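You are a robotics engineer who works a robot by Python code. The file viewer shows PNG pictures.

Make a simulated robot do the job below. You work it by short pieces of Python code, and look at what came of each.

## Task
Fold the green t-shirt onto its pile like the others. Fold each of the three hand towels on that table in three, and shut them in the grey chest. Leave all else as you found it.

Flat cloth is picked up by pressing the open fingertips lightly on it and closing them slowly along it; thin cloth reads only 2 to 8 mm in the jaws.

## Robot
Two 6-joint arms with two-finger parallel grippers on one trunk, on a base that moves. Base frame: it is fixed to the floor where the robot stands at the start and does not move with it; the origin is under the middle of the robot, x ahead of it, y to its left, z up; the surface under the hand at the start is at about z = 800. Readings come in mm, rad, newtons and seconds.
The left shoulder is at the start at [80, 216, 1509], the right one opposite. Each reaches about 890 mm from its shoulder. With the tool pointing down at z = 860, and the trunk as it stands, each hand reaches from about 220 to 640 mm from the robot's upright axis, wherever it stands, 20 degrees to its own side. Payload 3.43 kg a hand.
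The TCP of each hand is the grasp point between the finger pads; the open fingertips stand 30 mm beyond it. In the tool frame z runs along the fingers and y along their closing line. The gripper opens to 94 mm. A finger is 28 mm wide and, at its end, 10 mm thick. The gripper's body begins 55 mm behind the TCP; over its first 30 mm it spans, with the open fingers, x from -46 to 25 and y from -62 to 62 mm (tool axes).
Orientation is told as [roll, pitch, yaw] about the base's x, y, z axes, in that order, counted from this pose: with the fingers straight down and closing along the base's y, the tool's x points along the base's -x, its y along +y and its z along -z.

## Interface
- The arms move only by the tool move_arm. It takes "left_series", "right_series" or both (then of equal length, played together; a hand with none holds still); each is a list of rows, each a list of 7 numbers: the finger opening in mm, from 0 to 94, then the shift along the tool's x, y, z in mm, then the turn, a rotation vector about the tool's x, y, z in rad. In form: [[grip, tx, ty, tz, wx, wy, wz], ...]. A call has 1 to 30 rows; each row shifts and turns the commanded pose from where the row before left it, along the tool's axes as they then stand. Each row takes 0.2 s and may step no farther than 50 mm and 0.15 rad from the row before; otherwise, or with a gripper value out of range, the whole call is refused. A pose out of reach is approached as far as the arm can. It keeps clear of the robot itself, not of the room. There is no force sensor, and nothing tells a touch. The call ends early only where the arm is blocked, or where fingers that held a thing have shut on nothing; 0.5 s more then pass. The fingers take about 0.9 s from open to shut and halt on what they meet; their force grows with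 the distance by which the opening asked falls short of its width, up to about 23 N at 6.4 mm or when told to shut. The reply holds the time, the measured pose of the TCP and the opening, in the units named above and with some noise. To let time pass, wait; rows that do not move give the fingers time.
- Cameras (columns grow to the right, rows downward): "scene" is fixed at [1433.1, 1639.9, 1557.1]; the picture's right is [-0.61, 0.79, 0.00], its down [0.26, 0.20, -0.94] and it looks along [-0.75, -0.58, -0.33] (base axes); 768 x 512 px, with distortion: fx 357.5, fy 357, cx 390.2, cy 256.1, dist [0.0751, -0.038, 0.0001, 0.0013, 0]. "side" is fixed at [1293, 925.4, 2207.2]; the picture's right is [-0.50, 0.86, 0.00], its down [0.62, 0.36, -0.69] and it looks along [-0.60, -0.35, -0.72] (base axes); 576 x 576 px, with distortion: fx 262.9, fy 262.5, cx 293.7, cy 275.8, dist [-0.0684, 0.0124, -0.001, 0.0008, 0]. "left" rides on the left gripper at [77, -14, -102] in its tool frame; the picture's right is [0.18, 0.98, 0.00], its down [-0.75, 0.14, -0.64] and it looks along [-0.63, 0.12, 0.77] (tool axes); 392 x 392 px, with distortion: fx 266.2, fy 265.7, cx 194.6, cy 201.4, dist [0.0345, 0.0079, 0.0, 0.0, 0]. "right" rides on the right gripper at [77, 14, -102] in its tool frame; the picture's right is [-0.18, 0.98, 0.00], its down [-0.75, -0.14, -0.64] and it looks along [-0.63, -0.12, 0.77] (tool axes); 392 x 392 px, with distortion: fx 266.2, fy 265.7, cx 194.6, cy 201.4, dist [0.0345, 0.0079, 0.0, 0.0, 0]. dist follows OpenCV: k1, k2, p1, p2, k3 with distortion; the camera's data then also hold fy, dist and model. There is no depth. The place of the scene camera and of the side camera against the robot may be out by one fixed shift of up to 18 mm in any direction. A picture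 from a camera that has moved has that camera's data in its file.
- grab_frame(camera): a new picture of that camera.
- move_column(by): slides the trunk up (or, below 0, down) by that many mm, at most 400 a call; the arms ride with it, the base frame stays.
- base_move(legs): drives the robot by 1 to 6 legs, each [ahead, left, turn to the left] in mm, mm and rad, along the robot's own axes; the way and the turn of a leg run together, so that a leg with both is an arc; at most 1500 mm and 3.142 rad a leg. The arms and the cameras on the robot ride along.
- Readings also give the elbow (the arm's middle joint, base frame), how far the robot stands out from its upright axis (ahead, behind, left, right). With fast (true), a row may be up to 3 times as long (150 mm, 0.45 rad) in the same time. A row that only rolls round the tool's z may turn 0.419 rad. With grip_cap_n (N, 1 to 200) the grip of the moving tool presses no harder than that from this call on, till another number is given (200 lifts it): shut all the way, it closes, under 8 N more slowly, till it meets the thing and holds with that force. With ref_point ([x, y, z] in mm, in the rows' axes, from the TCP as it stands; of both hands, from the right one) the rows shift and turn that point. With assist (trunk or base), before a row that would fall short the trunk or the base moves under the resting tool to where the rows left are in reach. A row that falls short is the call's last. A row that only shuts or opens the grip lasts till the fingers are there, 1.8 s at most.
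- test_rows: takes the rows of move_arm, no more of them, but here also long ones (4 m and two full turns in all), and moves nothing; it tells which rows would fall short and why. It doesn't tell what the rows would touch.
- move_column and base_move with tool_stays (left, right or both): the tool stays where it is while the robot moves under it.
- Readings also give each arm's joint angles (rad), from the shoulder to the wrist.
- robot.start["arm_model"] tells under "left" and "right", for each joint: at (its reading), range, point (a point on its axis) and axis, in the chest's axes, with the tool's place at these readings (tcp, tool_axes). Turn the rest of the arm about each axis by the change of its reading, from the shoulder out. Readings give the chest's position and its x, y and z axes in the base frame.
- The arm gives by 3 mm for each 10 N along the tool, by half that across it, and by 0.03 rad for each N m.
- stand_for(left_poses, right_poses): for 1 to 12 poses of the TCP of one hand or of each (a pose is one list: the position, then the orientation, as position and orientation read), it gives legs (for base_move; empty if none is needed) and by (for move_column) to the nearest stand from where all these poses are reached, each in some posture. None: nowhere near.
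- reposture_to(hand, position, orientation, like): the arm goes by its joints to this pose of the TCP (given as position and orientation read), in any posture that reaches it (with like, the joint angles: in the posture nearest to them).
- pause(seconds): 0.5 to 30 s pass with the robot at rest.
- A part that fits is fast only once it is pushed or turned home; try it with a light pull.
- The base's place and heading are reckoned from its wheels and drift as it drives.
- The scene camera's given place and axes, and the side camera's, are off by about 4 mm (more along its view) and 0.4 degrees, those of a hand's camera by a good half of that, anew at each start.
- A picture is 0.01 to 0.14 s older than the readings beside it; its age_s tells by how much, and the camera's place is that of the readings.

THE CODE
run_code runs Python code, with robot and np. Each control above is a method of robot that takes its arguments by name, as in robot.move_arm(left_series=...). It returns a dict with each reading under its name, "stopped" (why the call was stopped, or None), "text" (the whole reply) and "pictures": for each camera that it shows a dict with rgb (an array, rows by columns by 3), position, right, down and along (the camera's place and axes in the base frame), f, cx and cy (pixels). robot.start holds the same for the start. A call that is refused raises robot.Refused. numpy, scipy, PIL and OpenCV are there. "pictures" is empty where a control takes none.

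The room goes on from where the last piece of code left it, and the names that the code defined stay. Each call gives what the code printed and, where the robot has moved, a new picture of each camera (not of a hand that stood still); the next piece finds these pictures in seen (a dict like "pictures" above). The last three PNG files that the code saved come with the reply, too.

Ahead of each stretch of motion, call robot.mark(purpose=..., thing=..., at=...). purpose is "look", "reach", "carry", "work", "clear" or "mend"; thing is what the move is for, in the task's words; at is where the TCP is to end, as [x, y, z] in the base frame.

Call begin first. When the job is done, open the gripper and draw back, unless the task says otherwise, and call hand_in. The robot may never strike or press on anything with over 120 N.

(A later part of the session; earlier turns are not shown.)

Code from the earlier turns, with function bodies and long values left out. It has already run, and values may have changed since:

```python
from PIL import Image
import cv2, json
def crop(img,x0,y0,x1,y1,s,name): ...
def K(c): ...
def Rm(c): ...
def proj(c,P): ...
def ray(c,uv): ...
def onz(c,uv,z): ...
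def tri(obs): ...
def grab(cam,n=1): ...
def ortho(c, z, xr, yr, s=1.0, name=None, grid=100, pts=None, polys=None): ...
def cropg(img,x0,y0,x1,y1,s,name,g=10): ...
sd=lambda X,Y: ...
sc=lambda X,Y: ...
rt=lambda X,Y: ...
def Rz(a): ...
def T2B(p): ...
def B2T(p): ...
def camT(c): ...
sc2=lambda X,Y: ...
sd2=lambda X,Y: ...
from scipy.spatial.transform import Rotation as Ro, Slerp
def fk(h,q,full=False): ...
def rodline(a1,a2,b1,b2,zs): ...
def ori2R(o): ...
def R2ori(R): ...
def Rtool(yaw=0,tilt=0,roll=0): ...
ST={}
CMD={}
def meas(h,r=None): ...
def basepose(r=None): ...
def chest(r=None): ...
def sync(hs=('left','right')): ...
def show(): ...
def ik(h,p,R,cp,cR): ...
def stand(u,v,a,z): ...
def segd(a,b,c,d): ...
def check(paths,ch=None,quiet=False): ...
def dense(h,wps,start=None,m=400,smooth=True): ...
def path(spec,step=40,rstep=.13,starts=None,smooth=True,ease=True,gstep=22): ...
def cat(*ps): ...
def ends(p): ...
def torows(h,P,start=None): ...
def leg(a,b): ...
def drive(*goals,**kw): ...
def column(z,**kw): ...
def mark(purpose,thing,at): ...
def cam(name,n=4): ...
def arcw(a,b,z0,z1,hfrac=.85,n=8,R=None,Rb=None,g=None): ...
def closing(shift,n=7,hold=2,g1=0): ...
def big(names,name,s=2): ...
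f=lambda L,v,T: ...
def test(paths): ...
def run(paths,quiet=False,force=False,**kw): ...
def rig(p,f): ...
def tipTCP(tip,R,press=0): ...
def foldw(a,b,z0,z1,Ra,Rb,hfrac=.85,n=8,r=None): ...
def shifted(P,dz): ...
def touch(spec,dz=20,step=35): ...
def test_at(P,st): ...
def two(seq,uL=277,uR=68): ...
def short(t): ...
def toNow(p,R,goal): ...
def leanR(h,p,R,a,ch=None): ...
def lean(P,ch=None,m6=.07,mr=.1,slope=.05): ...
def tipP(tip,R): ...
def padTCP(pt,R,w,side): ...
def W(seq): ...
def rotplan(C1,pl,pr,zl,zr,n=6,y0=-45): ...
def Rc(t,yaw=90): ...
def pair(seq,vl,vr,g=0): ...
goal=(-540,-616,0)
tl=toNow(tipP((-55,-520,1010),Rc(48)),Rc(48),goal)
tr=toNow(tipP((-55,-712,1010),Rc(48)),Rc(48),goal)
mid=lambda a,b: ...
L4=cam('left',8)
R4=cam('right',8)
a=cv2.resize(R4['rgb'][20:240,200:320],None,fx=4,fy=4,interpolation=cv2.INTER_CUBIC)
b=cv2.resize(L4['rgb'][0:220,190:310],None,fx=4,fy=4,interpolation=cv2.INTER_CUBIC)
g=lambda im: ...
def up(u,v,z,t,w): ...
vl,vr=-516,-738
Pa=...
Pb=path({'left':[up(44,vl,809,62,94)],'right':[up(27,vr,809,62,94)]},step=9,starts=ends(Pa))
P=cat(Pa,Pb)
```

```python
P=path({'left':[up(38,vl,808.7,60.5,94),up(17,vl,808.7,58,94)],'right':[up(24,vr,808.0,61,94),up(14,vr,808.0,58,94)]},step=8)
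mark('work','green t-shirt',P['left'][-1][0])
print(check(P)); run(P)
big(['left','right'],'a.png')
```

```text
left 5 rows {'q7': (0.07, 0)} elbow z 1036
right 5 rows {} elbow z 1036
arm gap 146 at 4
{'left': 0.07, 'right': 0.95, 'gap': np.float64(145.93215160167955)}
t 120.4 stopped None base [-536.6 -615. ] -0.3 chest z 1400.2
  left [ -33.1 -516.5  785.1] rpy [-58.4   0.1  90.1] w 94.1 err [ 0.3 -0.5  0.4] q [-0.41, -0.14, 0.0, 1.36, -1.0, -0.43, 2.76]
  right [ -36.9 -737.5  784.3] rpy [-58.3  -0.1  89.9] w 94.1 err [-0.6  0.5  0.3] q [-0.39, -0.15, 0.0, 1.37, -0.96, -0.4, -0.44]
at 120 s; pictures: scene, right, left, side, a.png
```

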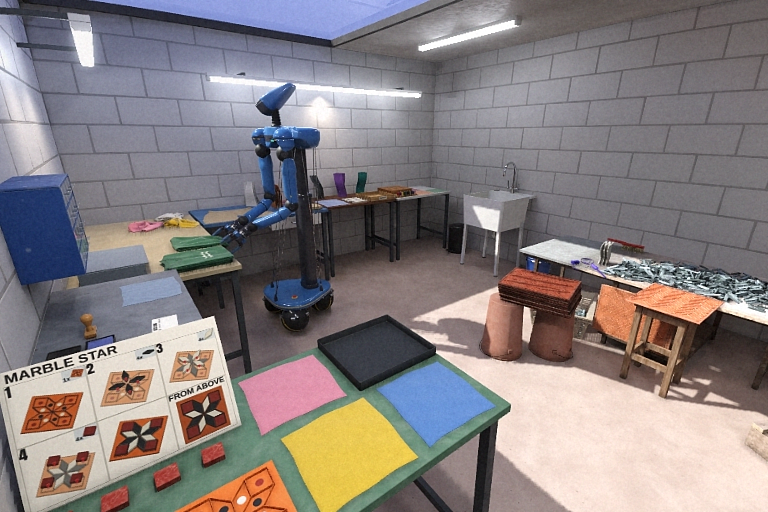

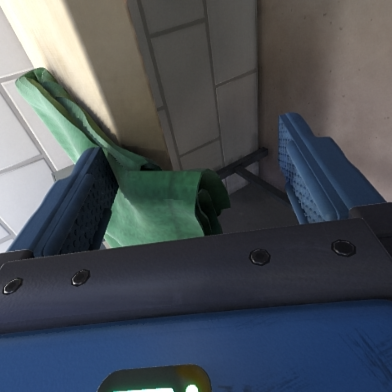

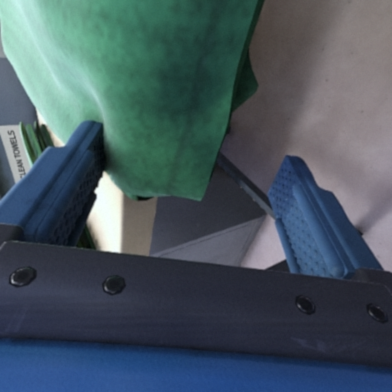

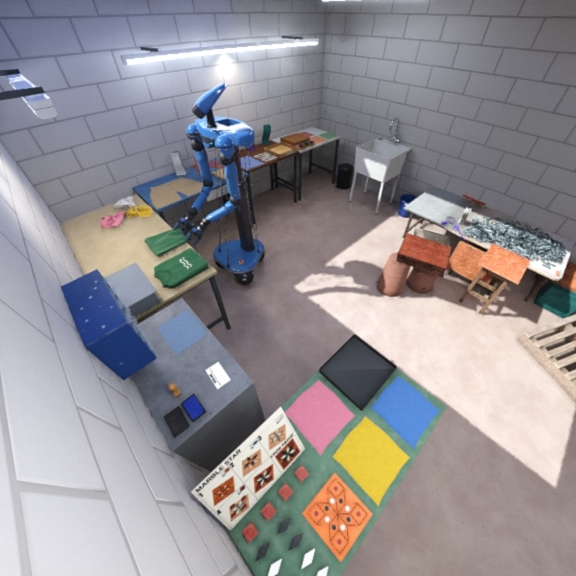

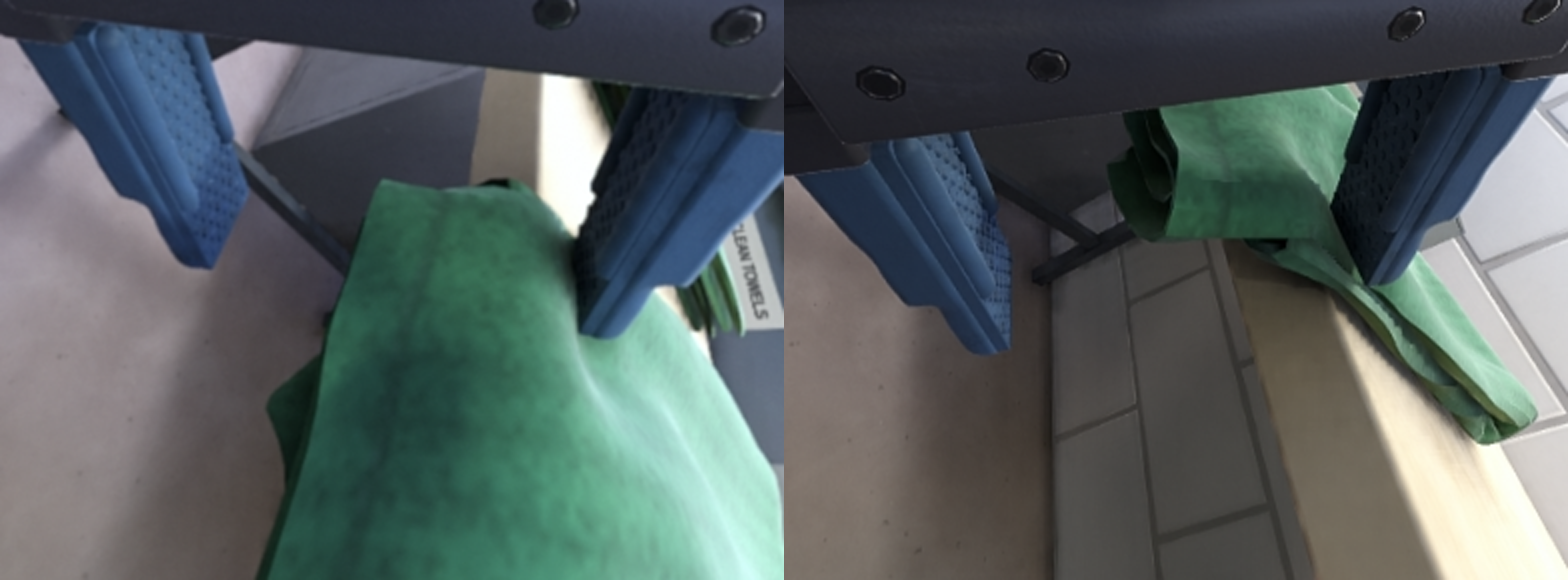

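```python
P={'left':[],'right':[]}
ws=list(np.linspace(94,14,10)[1:])+[0,0,0]
for w in ws:
    we=max(w,11)
    for h,(u,v) in (('left',(17,vl)),('right',(13,vr))):
        p,R,_=up(u,v,811,58,we); P[h].append((p,R,w))
print(check(P)); run(P)
big(['left','right'],'a.png')
```

```text
left 12 rows {} elbow z 1036
right 12 rows {} elbow z 1036
arm gap 146 at 9
{'left': 0.31, 'right': 1.0, 'gap': np.float64(145.9808501512722)}
t 123.8 stopped None base [-536.7 -615. ] -0.3 chest z 1400.2
  left [ -12.6 -516.4  822.2] rpy [-58.1   0.3  89.8] w 10.6 err [-1.3 -0.4 -0. ] q [-0.38, -0.13, 0.0, 1.48, -0.74, -0.48, 2.47]
  right [ -17.  -737.9  822.3] rpy [-58.3  -0.1  90.1] w 10.9 err [-1.6  0.1  0.1] q [-0.36, -0.14, 0.0, 1.49, -0.71, -0.46, -0.72]
at 124 s; pictures: scene, right, left, side, a.png
```

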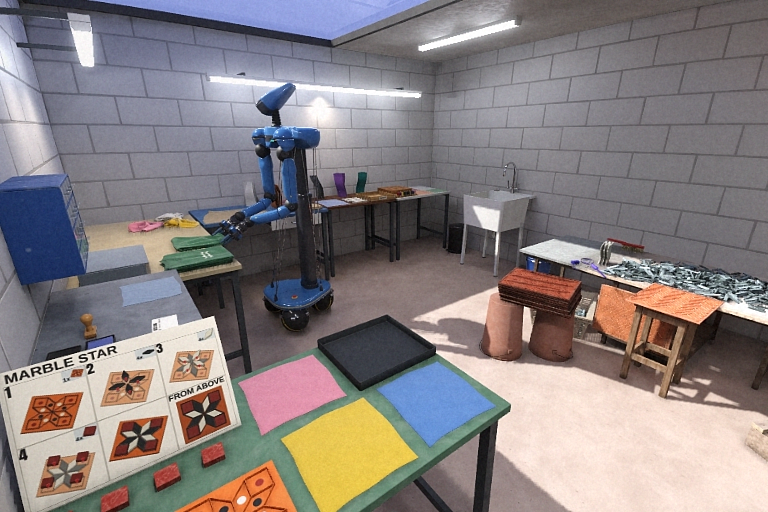

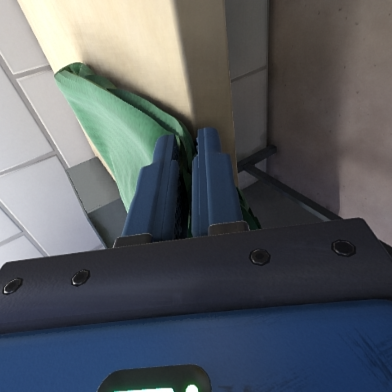

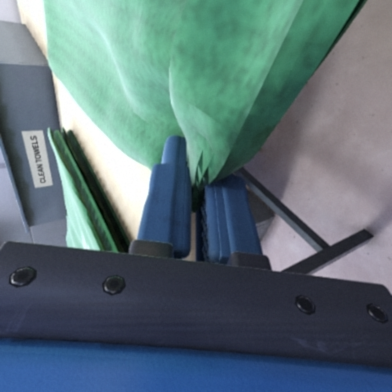

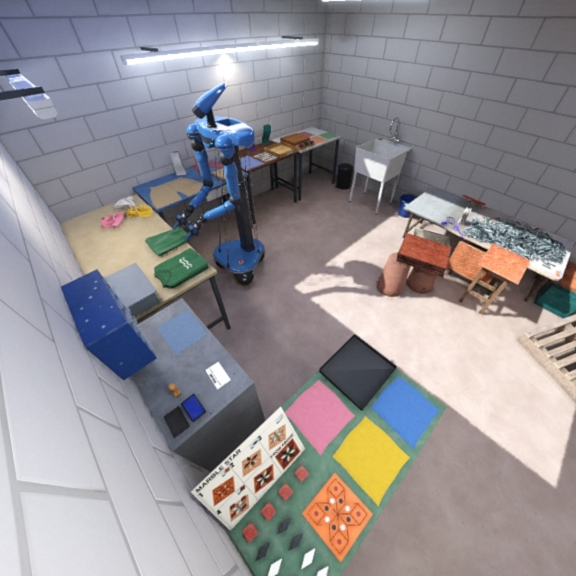

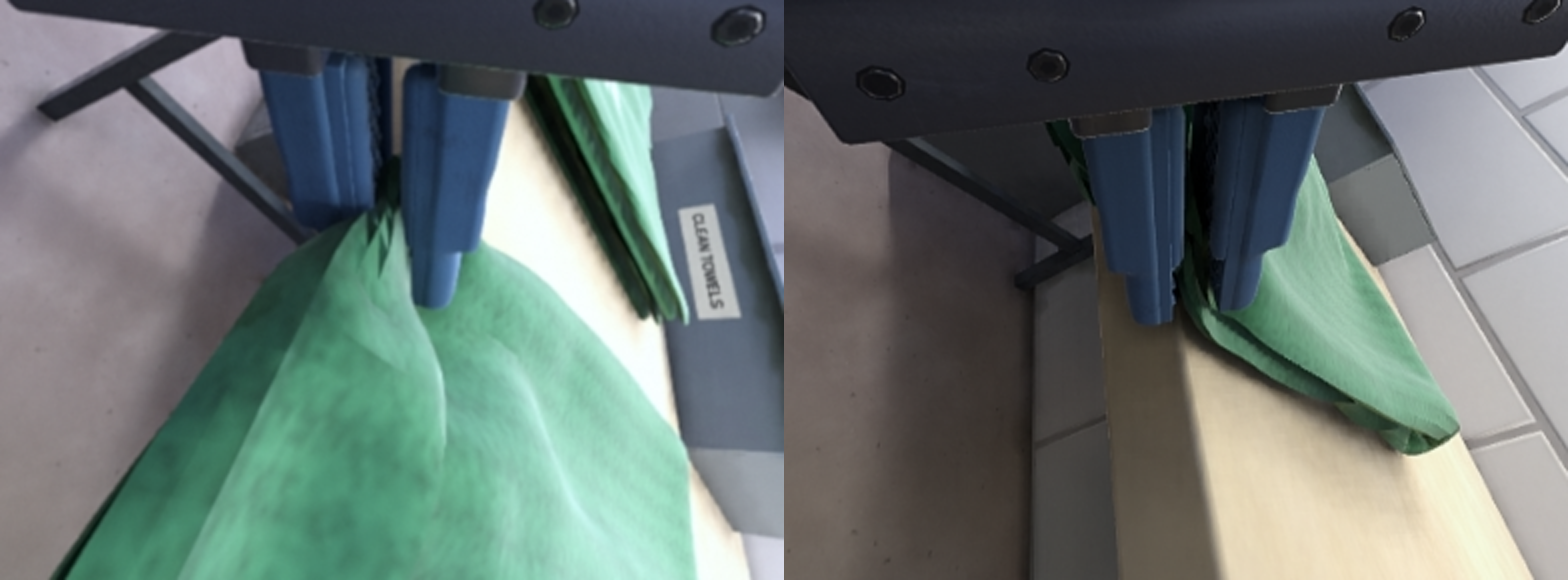

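```python
def pairW(seq,vl,vr): return {'left':[(tipP((u,vl,z),Rc(t)),Rc(t)) for u,z,t in seq],'right':[(tipP((u,vr,z),Rc(t)),Rc(t)) for u,z,t in seq]}
P=path(pairW([(14,840,58),(35,930,56),(55,1030,53),(55,1100,52),(45,1145,52)],vl+2,vr-2),step=28)
mark('carry','green t-shirt',P['left'][-1][0])
print(check(P)); run(P)
big(['left','right'],'a.png')
cropg(grab('scene',16)['rgb'],140,160,260,280,8,'b.png')
cropg(grab('side',16)['rgb'],120,160,240,290,7,'c.png')
```

```text
left 14 rows {'q4': (0.28, 13)} elbow z 1036
right 14 rows {'q4': (0.28, 13)} elbow z 1036
arm gap 148 at 0
{'left': 0.28, 'right': 0.28, 'gap': np.float64(147.94341784271953)}
t 127.1 stopped None base [-536.7 -615.1] -0.3 chest z 1400.2
  left [  21.8 -513.7 1162.3] rpy [-52.1   0.2  89.7] w 9.9 err [ 0.5  0.3 -1.2] q [-0.32, 0.22, 0.0, 2.29, -0.25, -1.62, 1.76]
  right [  20.7 -739.7 1162. ] rpy [-52.3   0.1  90. ] w 10.6 err [-0.6  0.3 -1.5] q [-0.3, 0.22, 0.0, 2.29, -0.24, -1.61, -1.4]
at 129 s; pictures: scene, right, left, side, a.png, b.png, c.png
```

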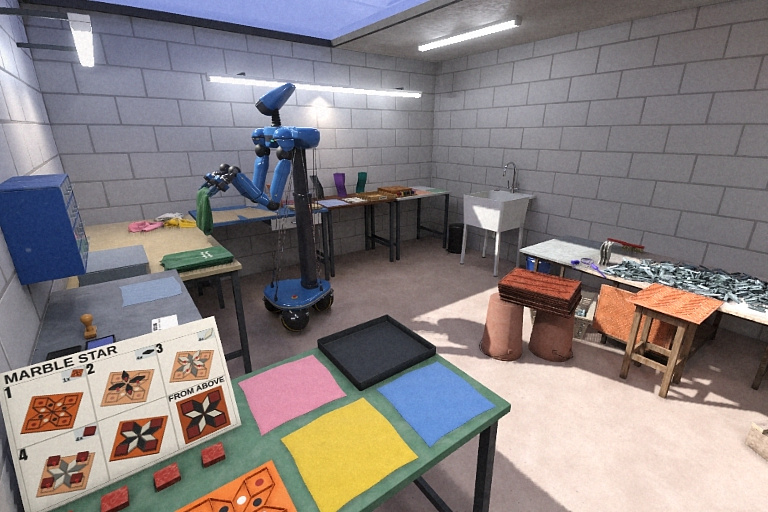

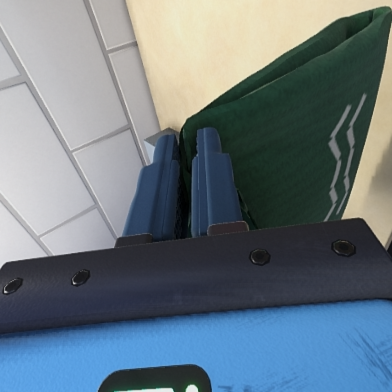

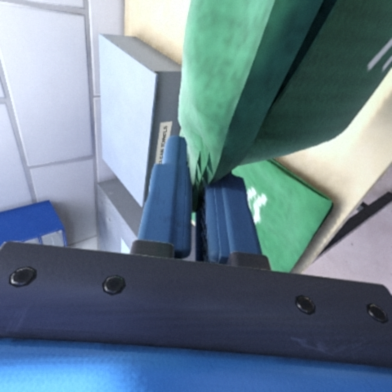

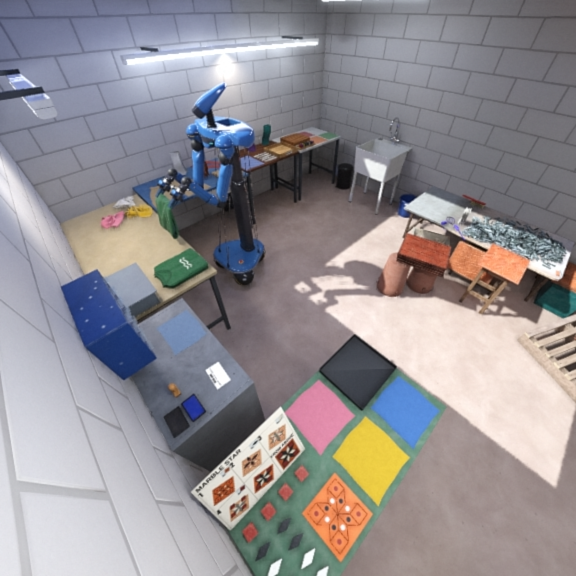

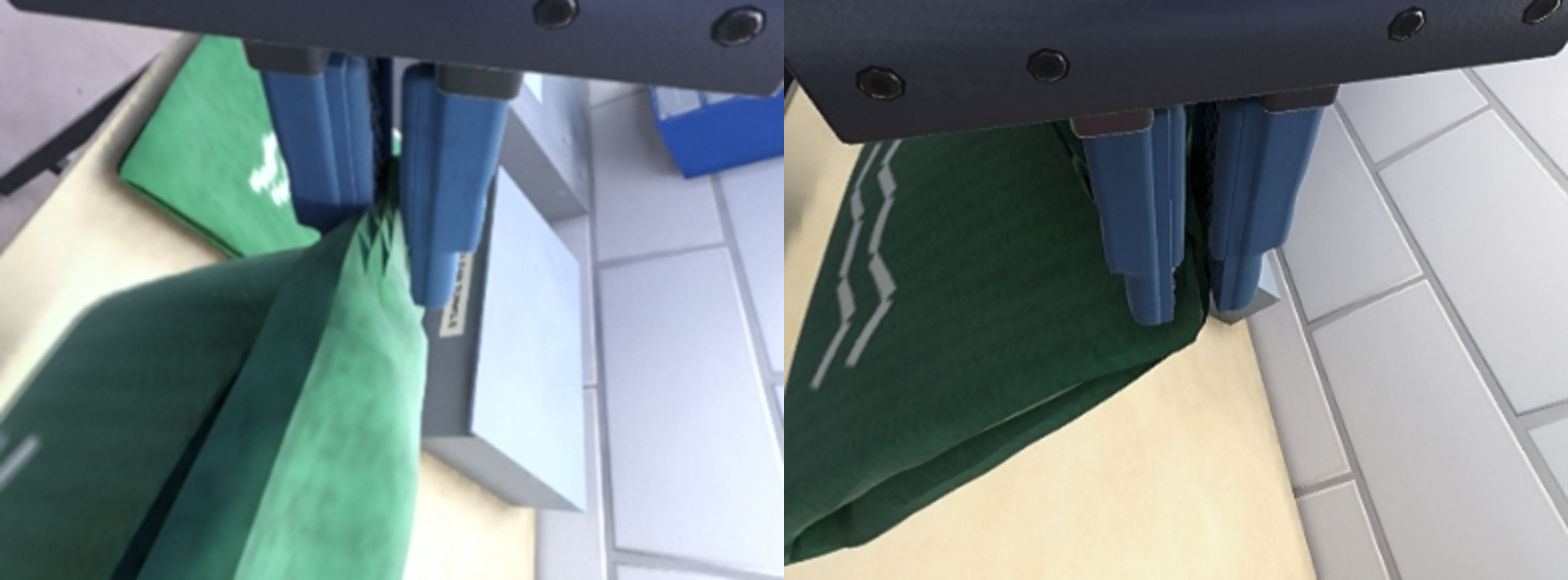

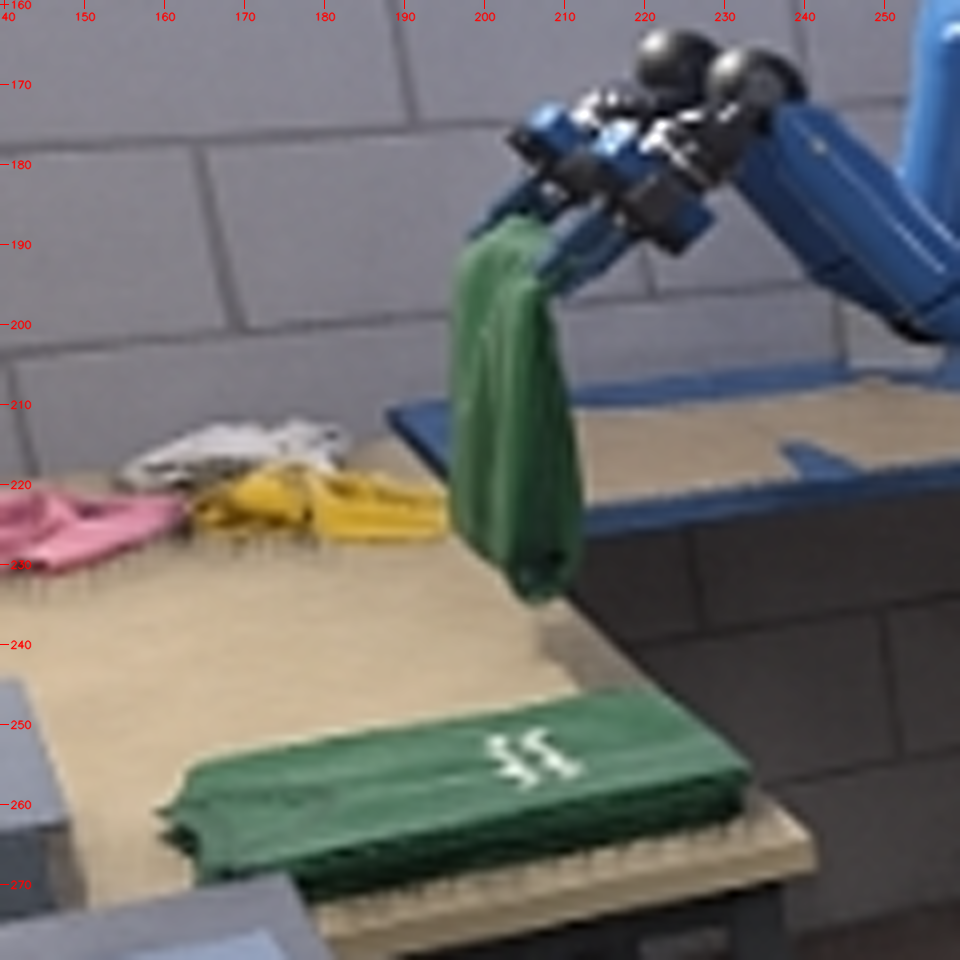

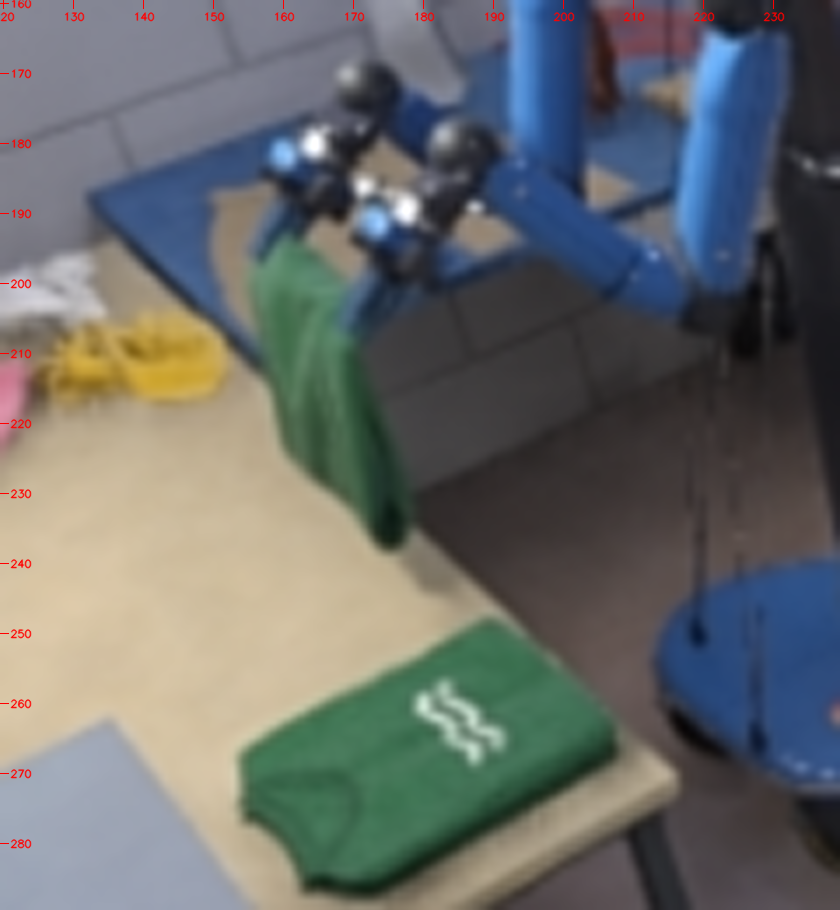

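```python
L4=cam('left',8);R4=cam('right',8); sT=cam('side',12); cT=cam('scene',12)
print('bottom',tri([(cT,(207,235)),(sT,(175.3,238.2))]))
print('L tip',tri([(cT,(207.3,195.2)),(sT,(168.8,206.8))]))
print('pile NR',onz(L4,[(333,203)],830),onz(sT,[(189.5,248)],833))
ortho(L4,835,(-50,800),(-550,100),1.1,'a.png',50)
ortho(L4,903,(350,900),(-500,100),1.4,'b.png',50)
Image.fromarray(cv2.resize(L4['rgb'][10:260,60:200],None,fx=4,fy=4,interpolation=cv2.INTER_CUBIC)).save('c.png')
```

```text
bottom (array([  75.4, -480.6,  883.6]), [3.5030757260523573, 3.5030757260524426])
L tip (array([  25.2, -516.1, 1142.1]), [3.8529037366577708, 3.8529037366577548])
pile NR [[  42.6 -362.7  830. ]] [[  28.7 -347.4  833. ]]
at 129 s; pictures: a.png, b.png, c.png
```

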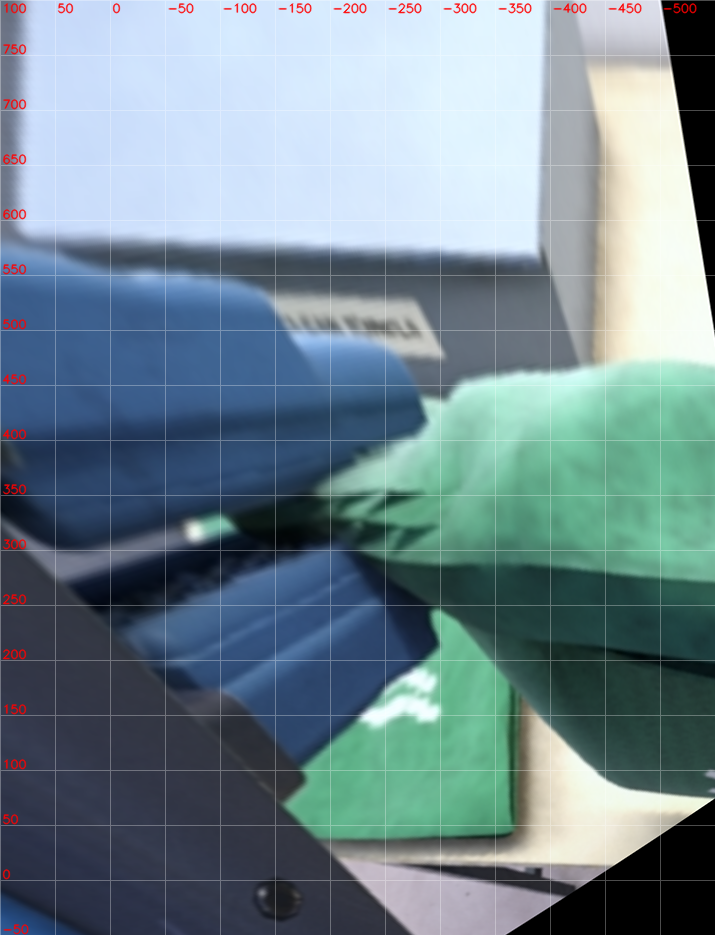

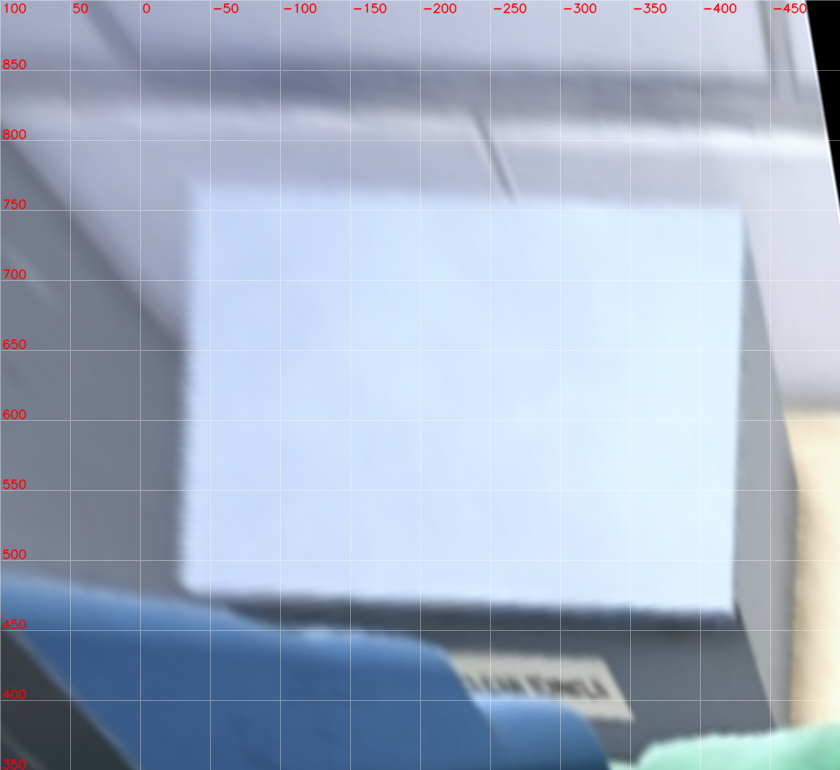

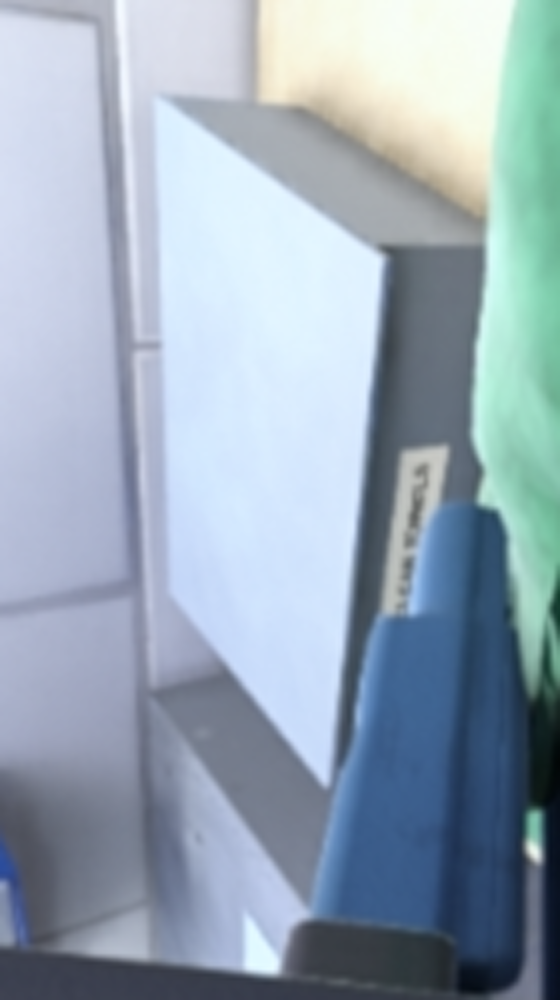

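```python
b=basepose()
mark('carry','green t-shirt',(30,-100,1162))
drive((b[0]+8,b[1]+414+11,-1.4))
L4=cam('left',8);R4=cam('right',8); sT=cam('side',12); cT=cam('scene',12)
ortho(R4,833,(-50,500),(-500,50),1.5,'a.png',25)
cropg(cT['rgb'],140,170,270,300,7,'b.png')
cropg(sT['rgb'],130,180,250,310,7,'c.png')
```

```text
t 132.0 stopped None base [-519.7 -194. ] -2.4 chest z 1400.2
  left [  39.3 -107.3 1161.8] rpy [-52.1   0.3  87.8] w 9.9 err [0. 0. 0.] q [-0.32, 0.22, 0.0, 2.29, -0.25, -1.62, 1.76]
  right [  31.2 -333.5 1162.2] rpy [-51.9  -0.1  88.2] w 10.6 err [0. 0. 0.] q [-0.3, 0.22, 0.0, 2.29, -0.23, -1.62, -1.4]
at 132 s; pictures: scene, right, left, side, a.png, b.png, c.png
```

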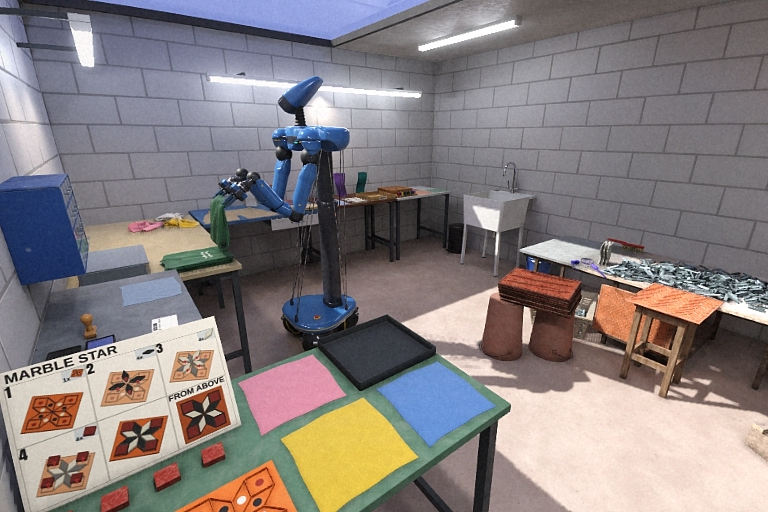

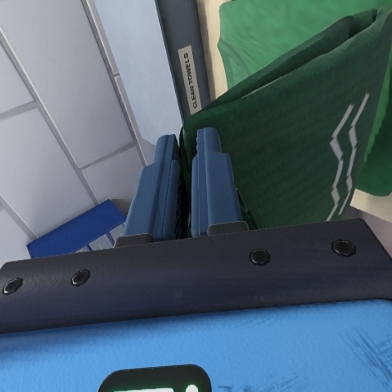

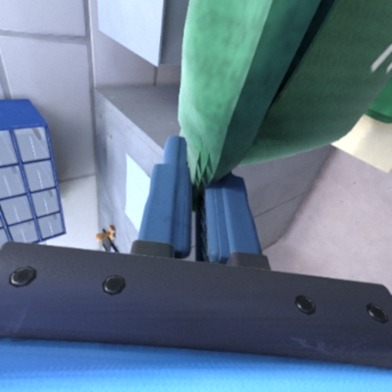

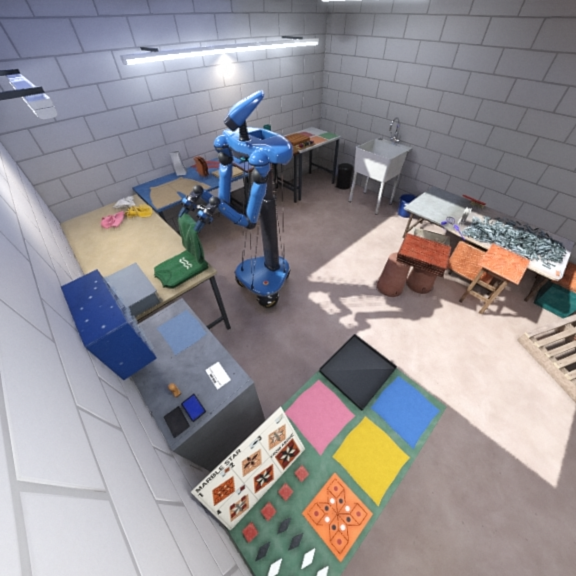

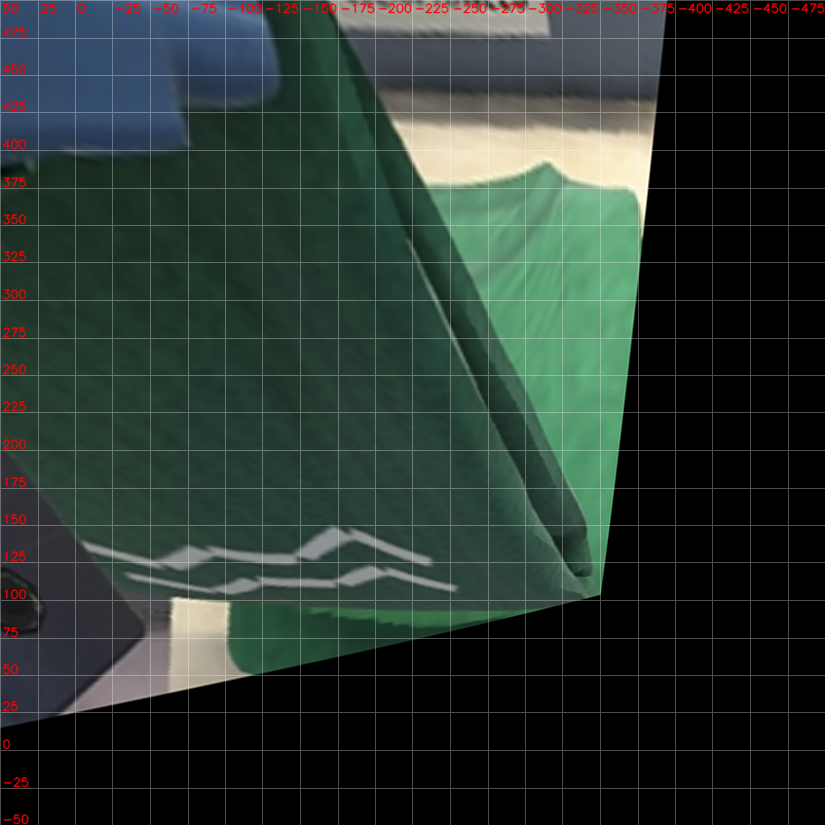

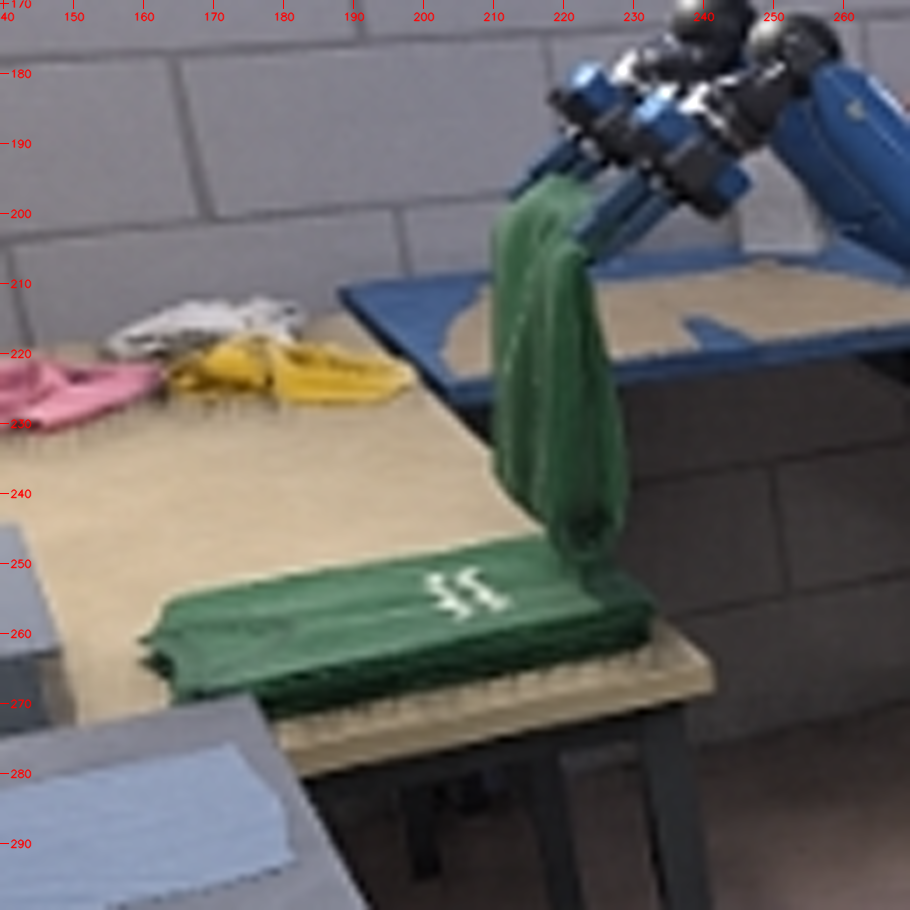

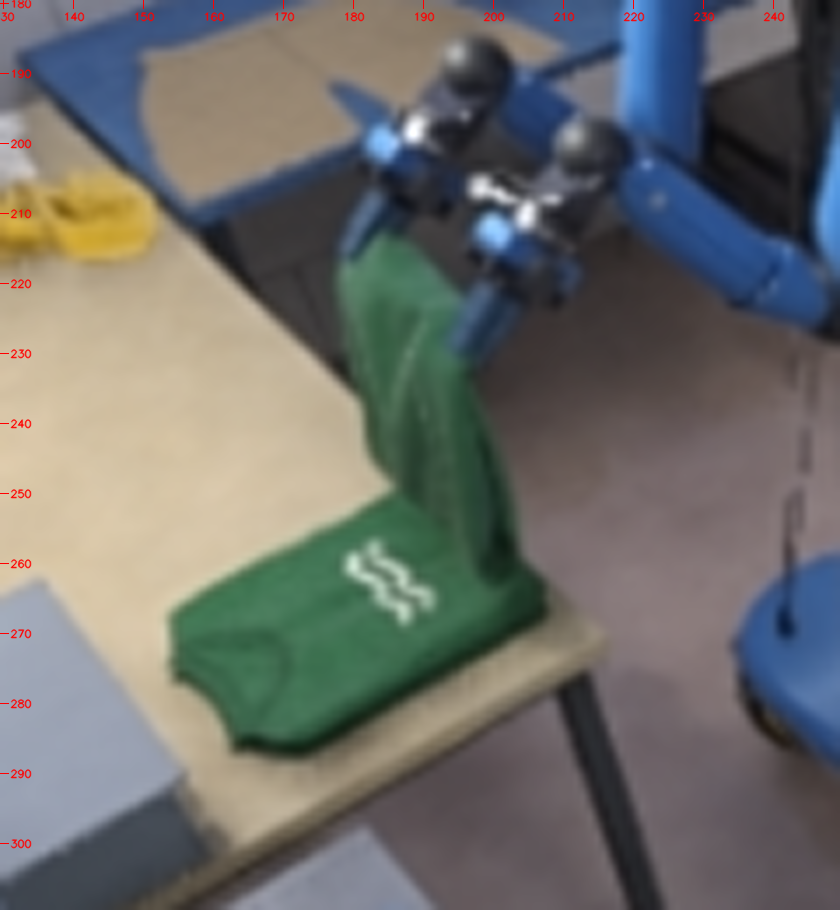

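```python
def onplane(c,uv,ax,val):
    d=ray(c,uv); t=(val-c['position'][ax])/d[:,ax]; return c['position']+d*t[:,None]
print('L tip',tri([(cT,(223.4,205.2)),(sT,(195.2,231.2))]),onz(sT,[(195.2,231.2)],1143), 'odo',CMD['left'][0]+30*CMD['left'][1][:,2])
for v in (-55,-75): print('teardrop',onplane(cT,[(217.5,244),(223,250),(228.3,242)],1,v))
print('pile near-left',onplane(cT,[(232.7,256)],1,-75))
print('R cam',R4['position'],onz(R4,[(387,10)],890))
print(onz(L4,[(331,144),(392,178)],800),onz(L4,[(365,113)],828))
```

```text
L tip (array([  33.2,  -79.6, 1145.2]), [0.02016861763457188, 0.02016861763465047]) [[  32.1  -82.7 1143. ]] odo [  62.9 -108.3 1143.4]
teardrop [[102.1 -55.  930.5]
 [ 78.7 -55.  889.3]
 [ 43.8 -55.  932.1]]
teardrop [[ 98.5 -75.  924.9]
 [ 74.9 -75.  883.3]
 [ 39.7 -75.  926.4]]
pile near-left [[ 27.8 -75.  835.8]]
R cam [ -60.  -408.6 1212.9] [[  80.7 -351.9  890. ]]
[[121.6 -27.  800. ]
 [ 25.4 -21.  800. ]] [[ 91.7 -90.9 828. ]]
at 132 s; pictures: none, as the robot has not moved
```

```python
hd=-2.05; ud=np.array([np.cos(np.radians(hd)),np.sin(np.radians(hd)),0]); vd=np.array([-ud[1],ud[0],0])
tip0={h:CMD[h][0]+30*CMD[h][1][:,2] for h in CMD}
def layW(seq,dv=-14,base=None):
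    out={}
    for h in ('left','right'):
        out[h]=[]
        for s,z,t in seq:
            R=Rtool(90+hd,0,-t); p=(base or tip0)[h]+ud*s+vd*dv; p[2]=z; out[h].append((tipP(p,R),R))
    return out
Pa=path(layW([(-32,1120,55),(-36,1097,53)]),step=14)
Pb=path(layW([(2,1096,48),(90,1081,40),(150,1052,35)]),step=22,starts=ends(Pa))
P=cat(Pa,Pb); mark('carry','green t-shirt',(340,-130,890))
print(check(P)); print(check({h:v[-1:] for h,v in P.items()},stand(-265,-212,-2.4,1400)),short(test_at({h:v[-1:] for h,v in P.items()},stand(-265,-212,-2.4,1400))))
run(P)
cropg(grab('scene',12)['rgb'],140,170,270,300,7,'b.png')
cropg(grab('side',12)['rgb'],130,180,250,310,7,'c.png')
```

```text
left 17 rows {'q4': (0.22, 2)} elbow z 1040
right 17 rows {'q4': (0.19, 2)} elbow z 1039
arm gap 150 at 6
{'left': 0.22, 'right': 0.19, 'gap': np.float64(149.74147829707127)}
left 1 rows {'q4': (0.18, 0), 'q6': (0.19, 0)} elbow z 1038
right 1 rows {'q4': (0.16, 0), 'q6': (0.2, 0)} elbow z 1037
arm gap 150 at 0
{'left': 0.18, 'right': 0.16, 'gap': np.float64(149.74153748032387)} ok
t 135.9 stopped None base [-519.7 -194.2] -2.4 chest z 1400.2
  left [ 195.4 -128.1 1077.4] rpy [-34.9   0.   88. ] w 9.6 err [ 0.2 -1.1  0.8] q [-0.22, 0.6, 0.0, 1.48, -0.13, -1.49, 1.77]
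  right [ 186.  -354.5 1076.8] rpy [-35.1  -0.4  88.1] w 10.2 err [-1.  -1.6  0.2] q [-0.16, 0.58, 0.0, 1.51, -0.08, -1.49, -1.43]
at 136 s; pictures: scene, right, left, side, b.png, c.png
```

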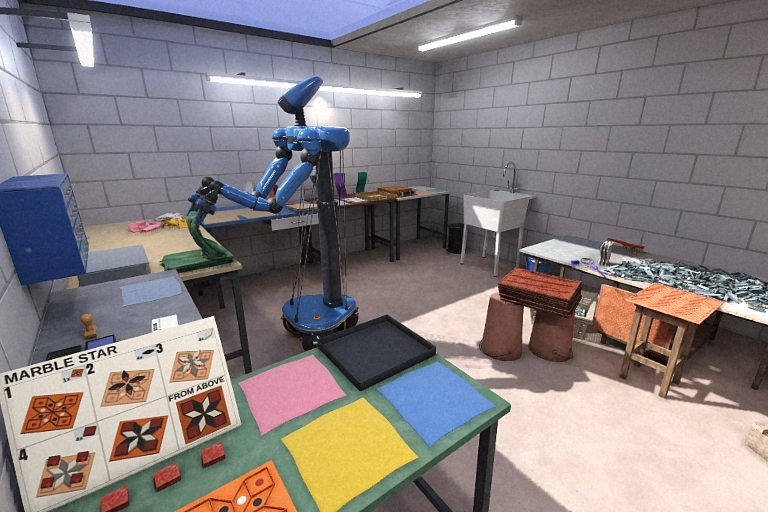

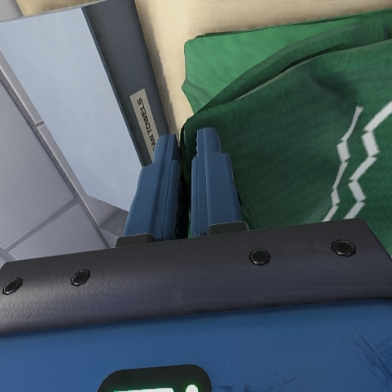

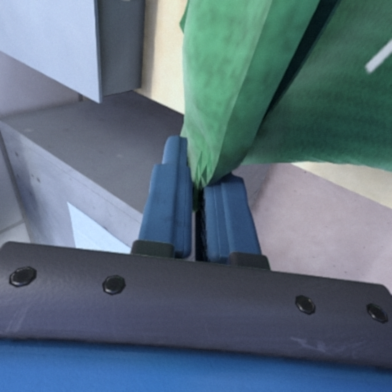

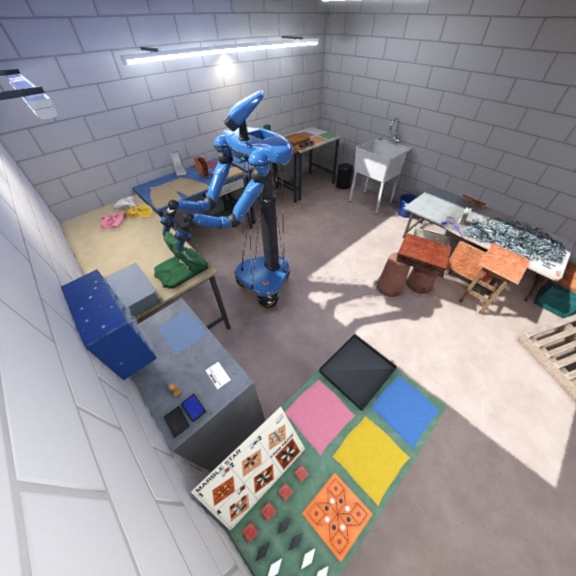

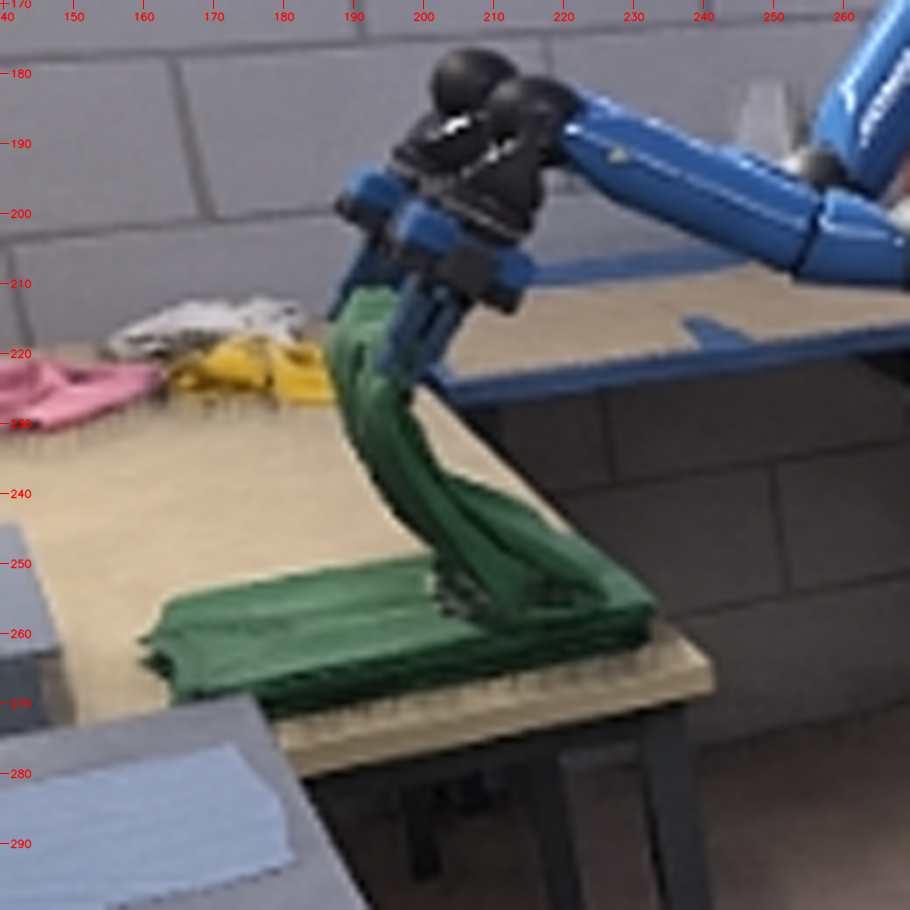

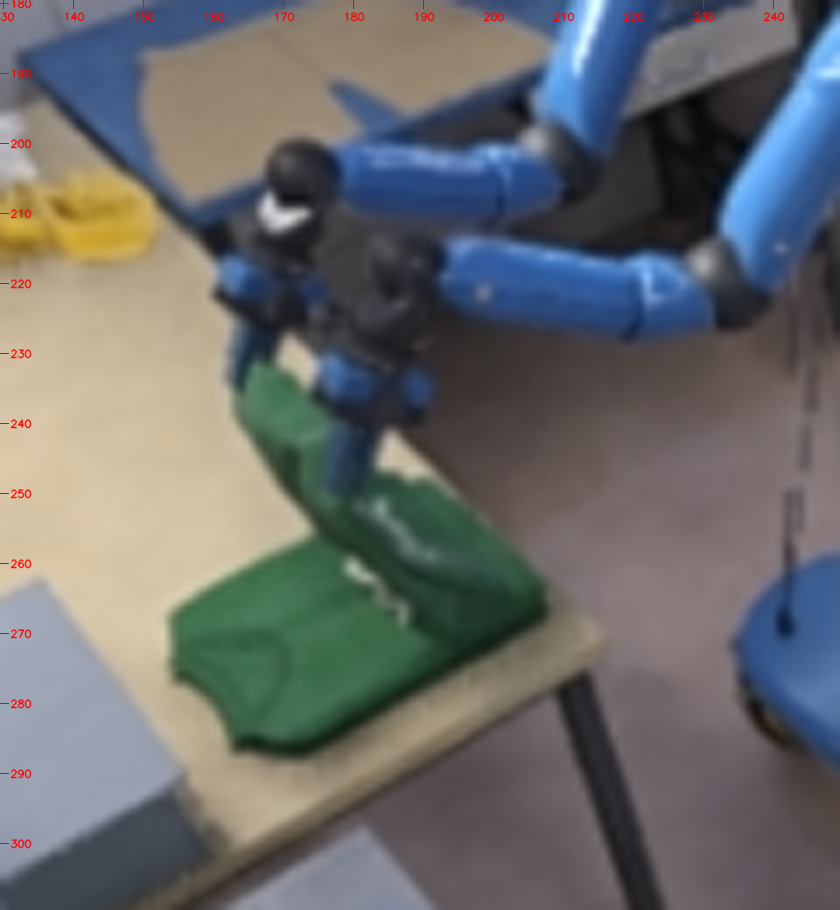

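```python
R5=cam('right',6)
keep={h:(CMD[h][0].copy(),CMD[h][1].copy()) for h in CMD}
ST['r']=robot.base_move(legs=[[250.,0.,0.]],tool_stays='both'); show(); sync()
R4=cam('right',6)
ortho(R5,835,(100,550),(-500,-100),1.8,'a.png',25); ortho(R4,835,(100,550),(-500,-100),1.8,'b.png',25)
cropg(grab('scene',12)['rgb'],140,170,270,300,7,'c.png')
```

```text
t 141.3 stopped None base [-276.8 -208.4] -2.5 chest z 1400.2
  left [ 190.4 -129.3 1076.2] rpy [-34.8   0.   87.9] w 9.6 err [-4.8 -2.3 -0.4] q [-0.42, 0.03, 0.0, 2.36, -0.24, -1.81, 1.86]
  right [ 181.7 -355.1 1076.3] rpy [-34.9   0.1  88. ] w 10.2 err [-5.4 -2.1 -0.3] q [-0.32, 0.0, 0.0, 2.39, -0.18, -1.8, -1.36]
at 142 s; pictures: scene, right, left, side, a.png, b.png, c.png
```

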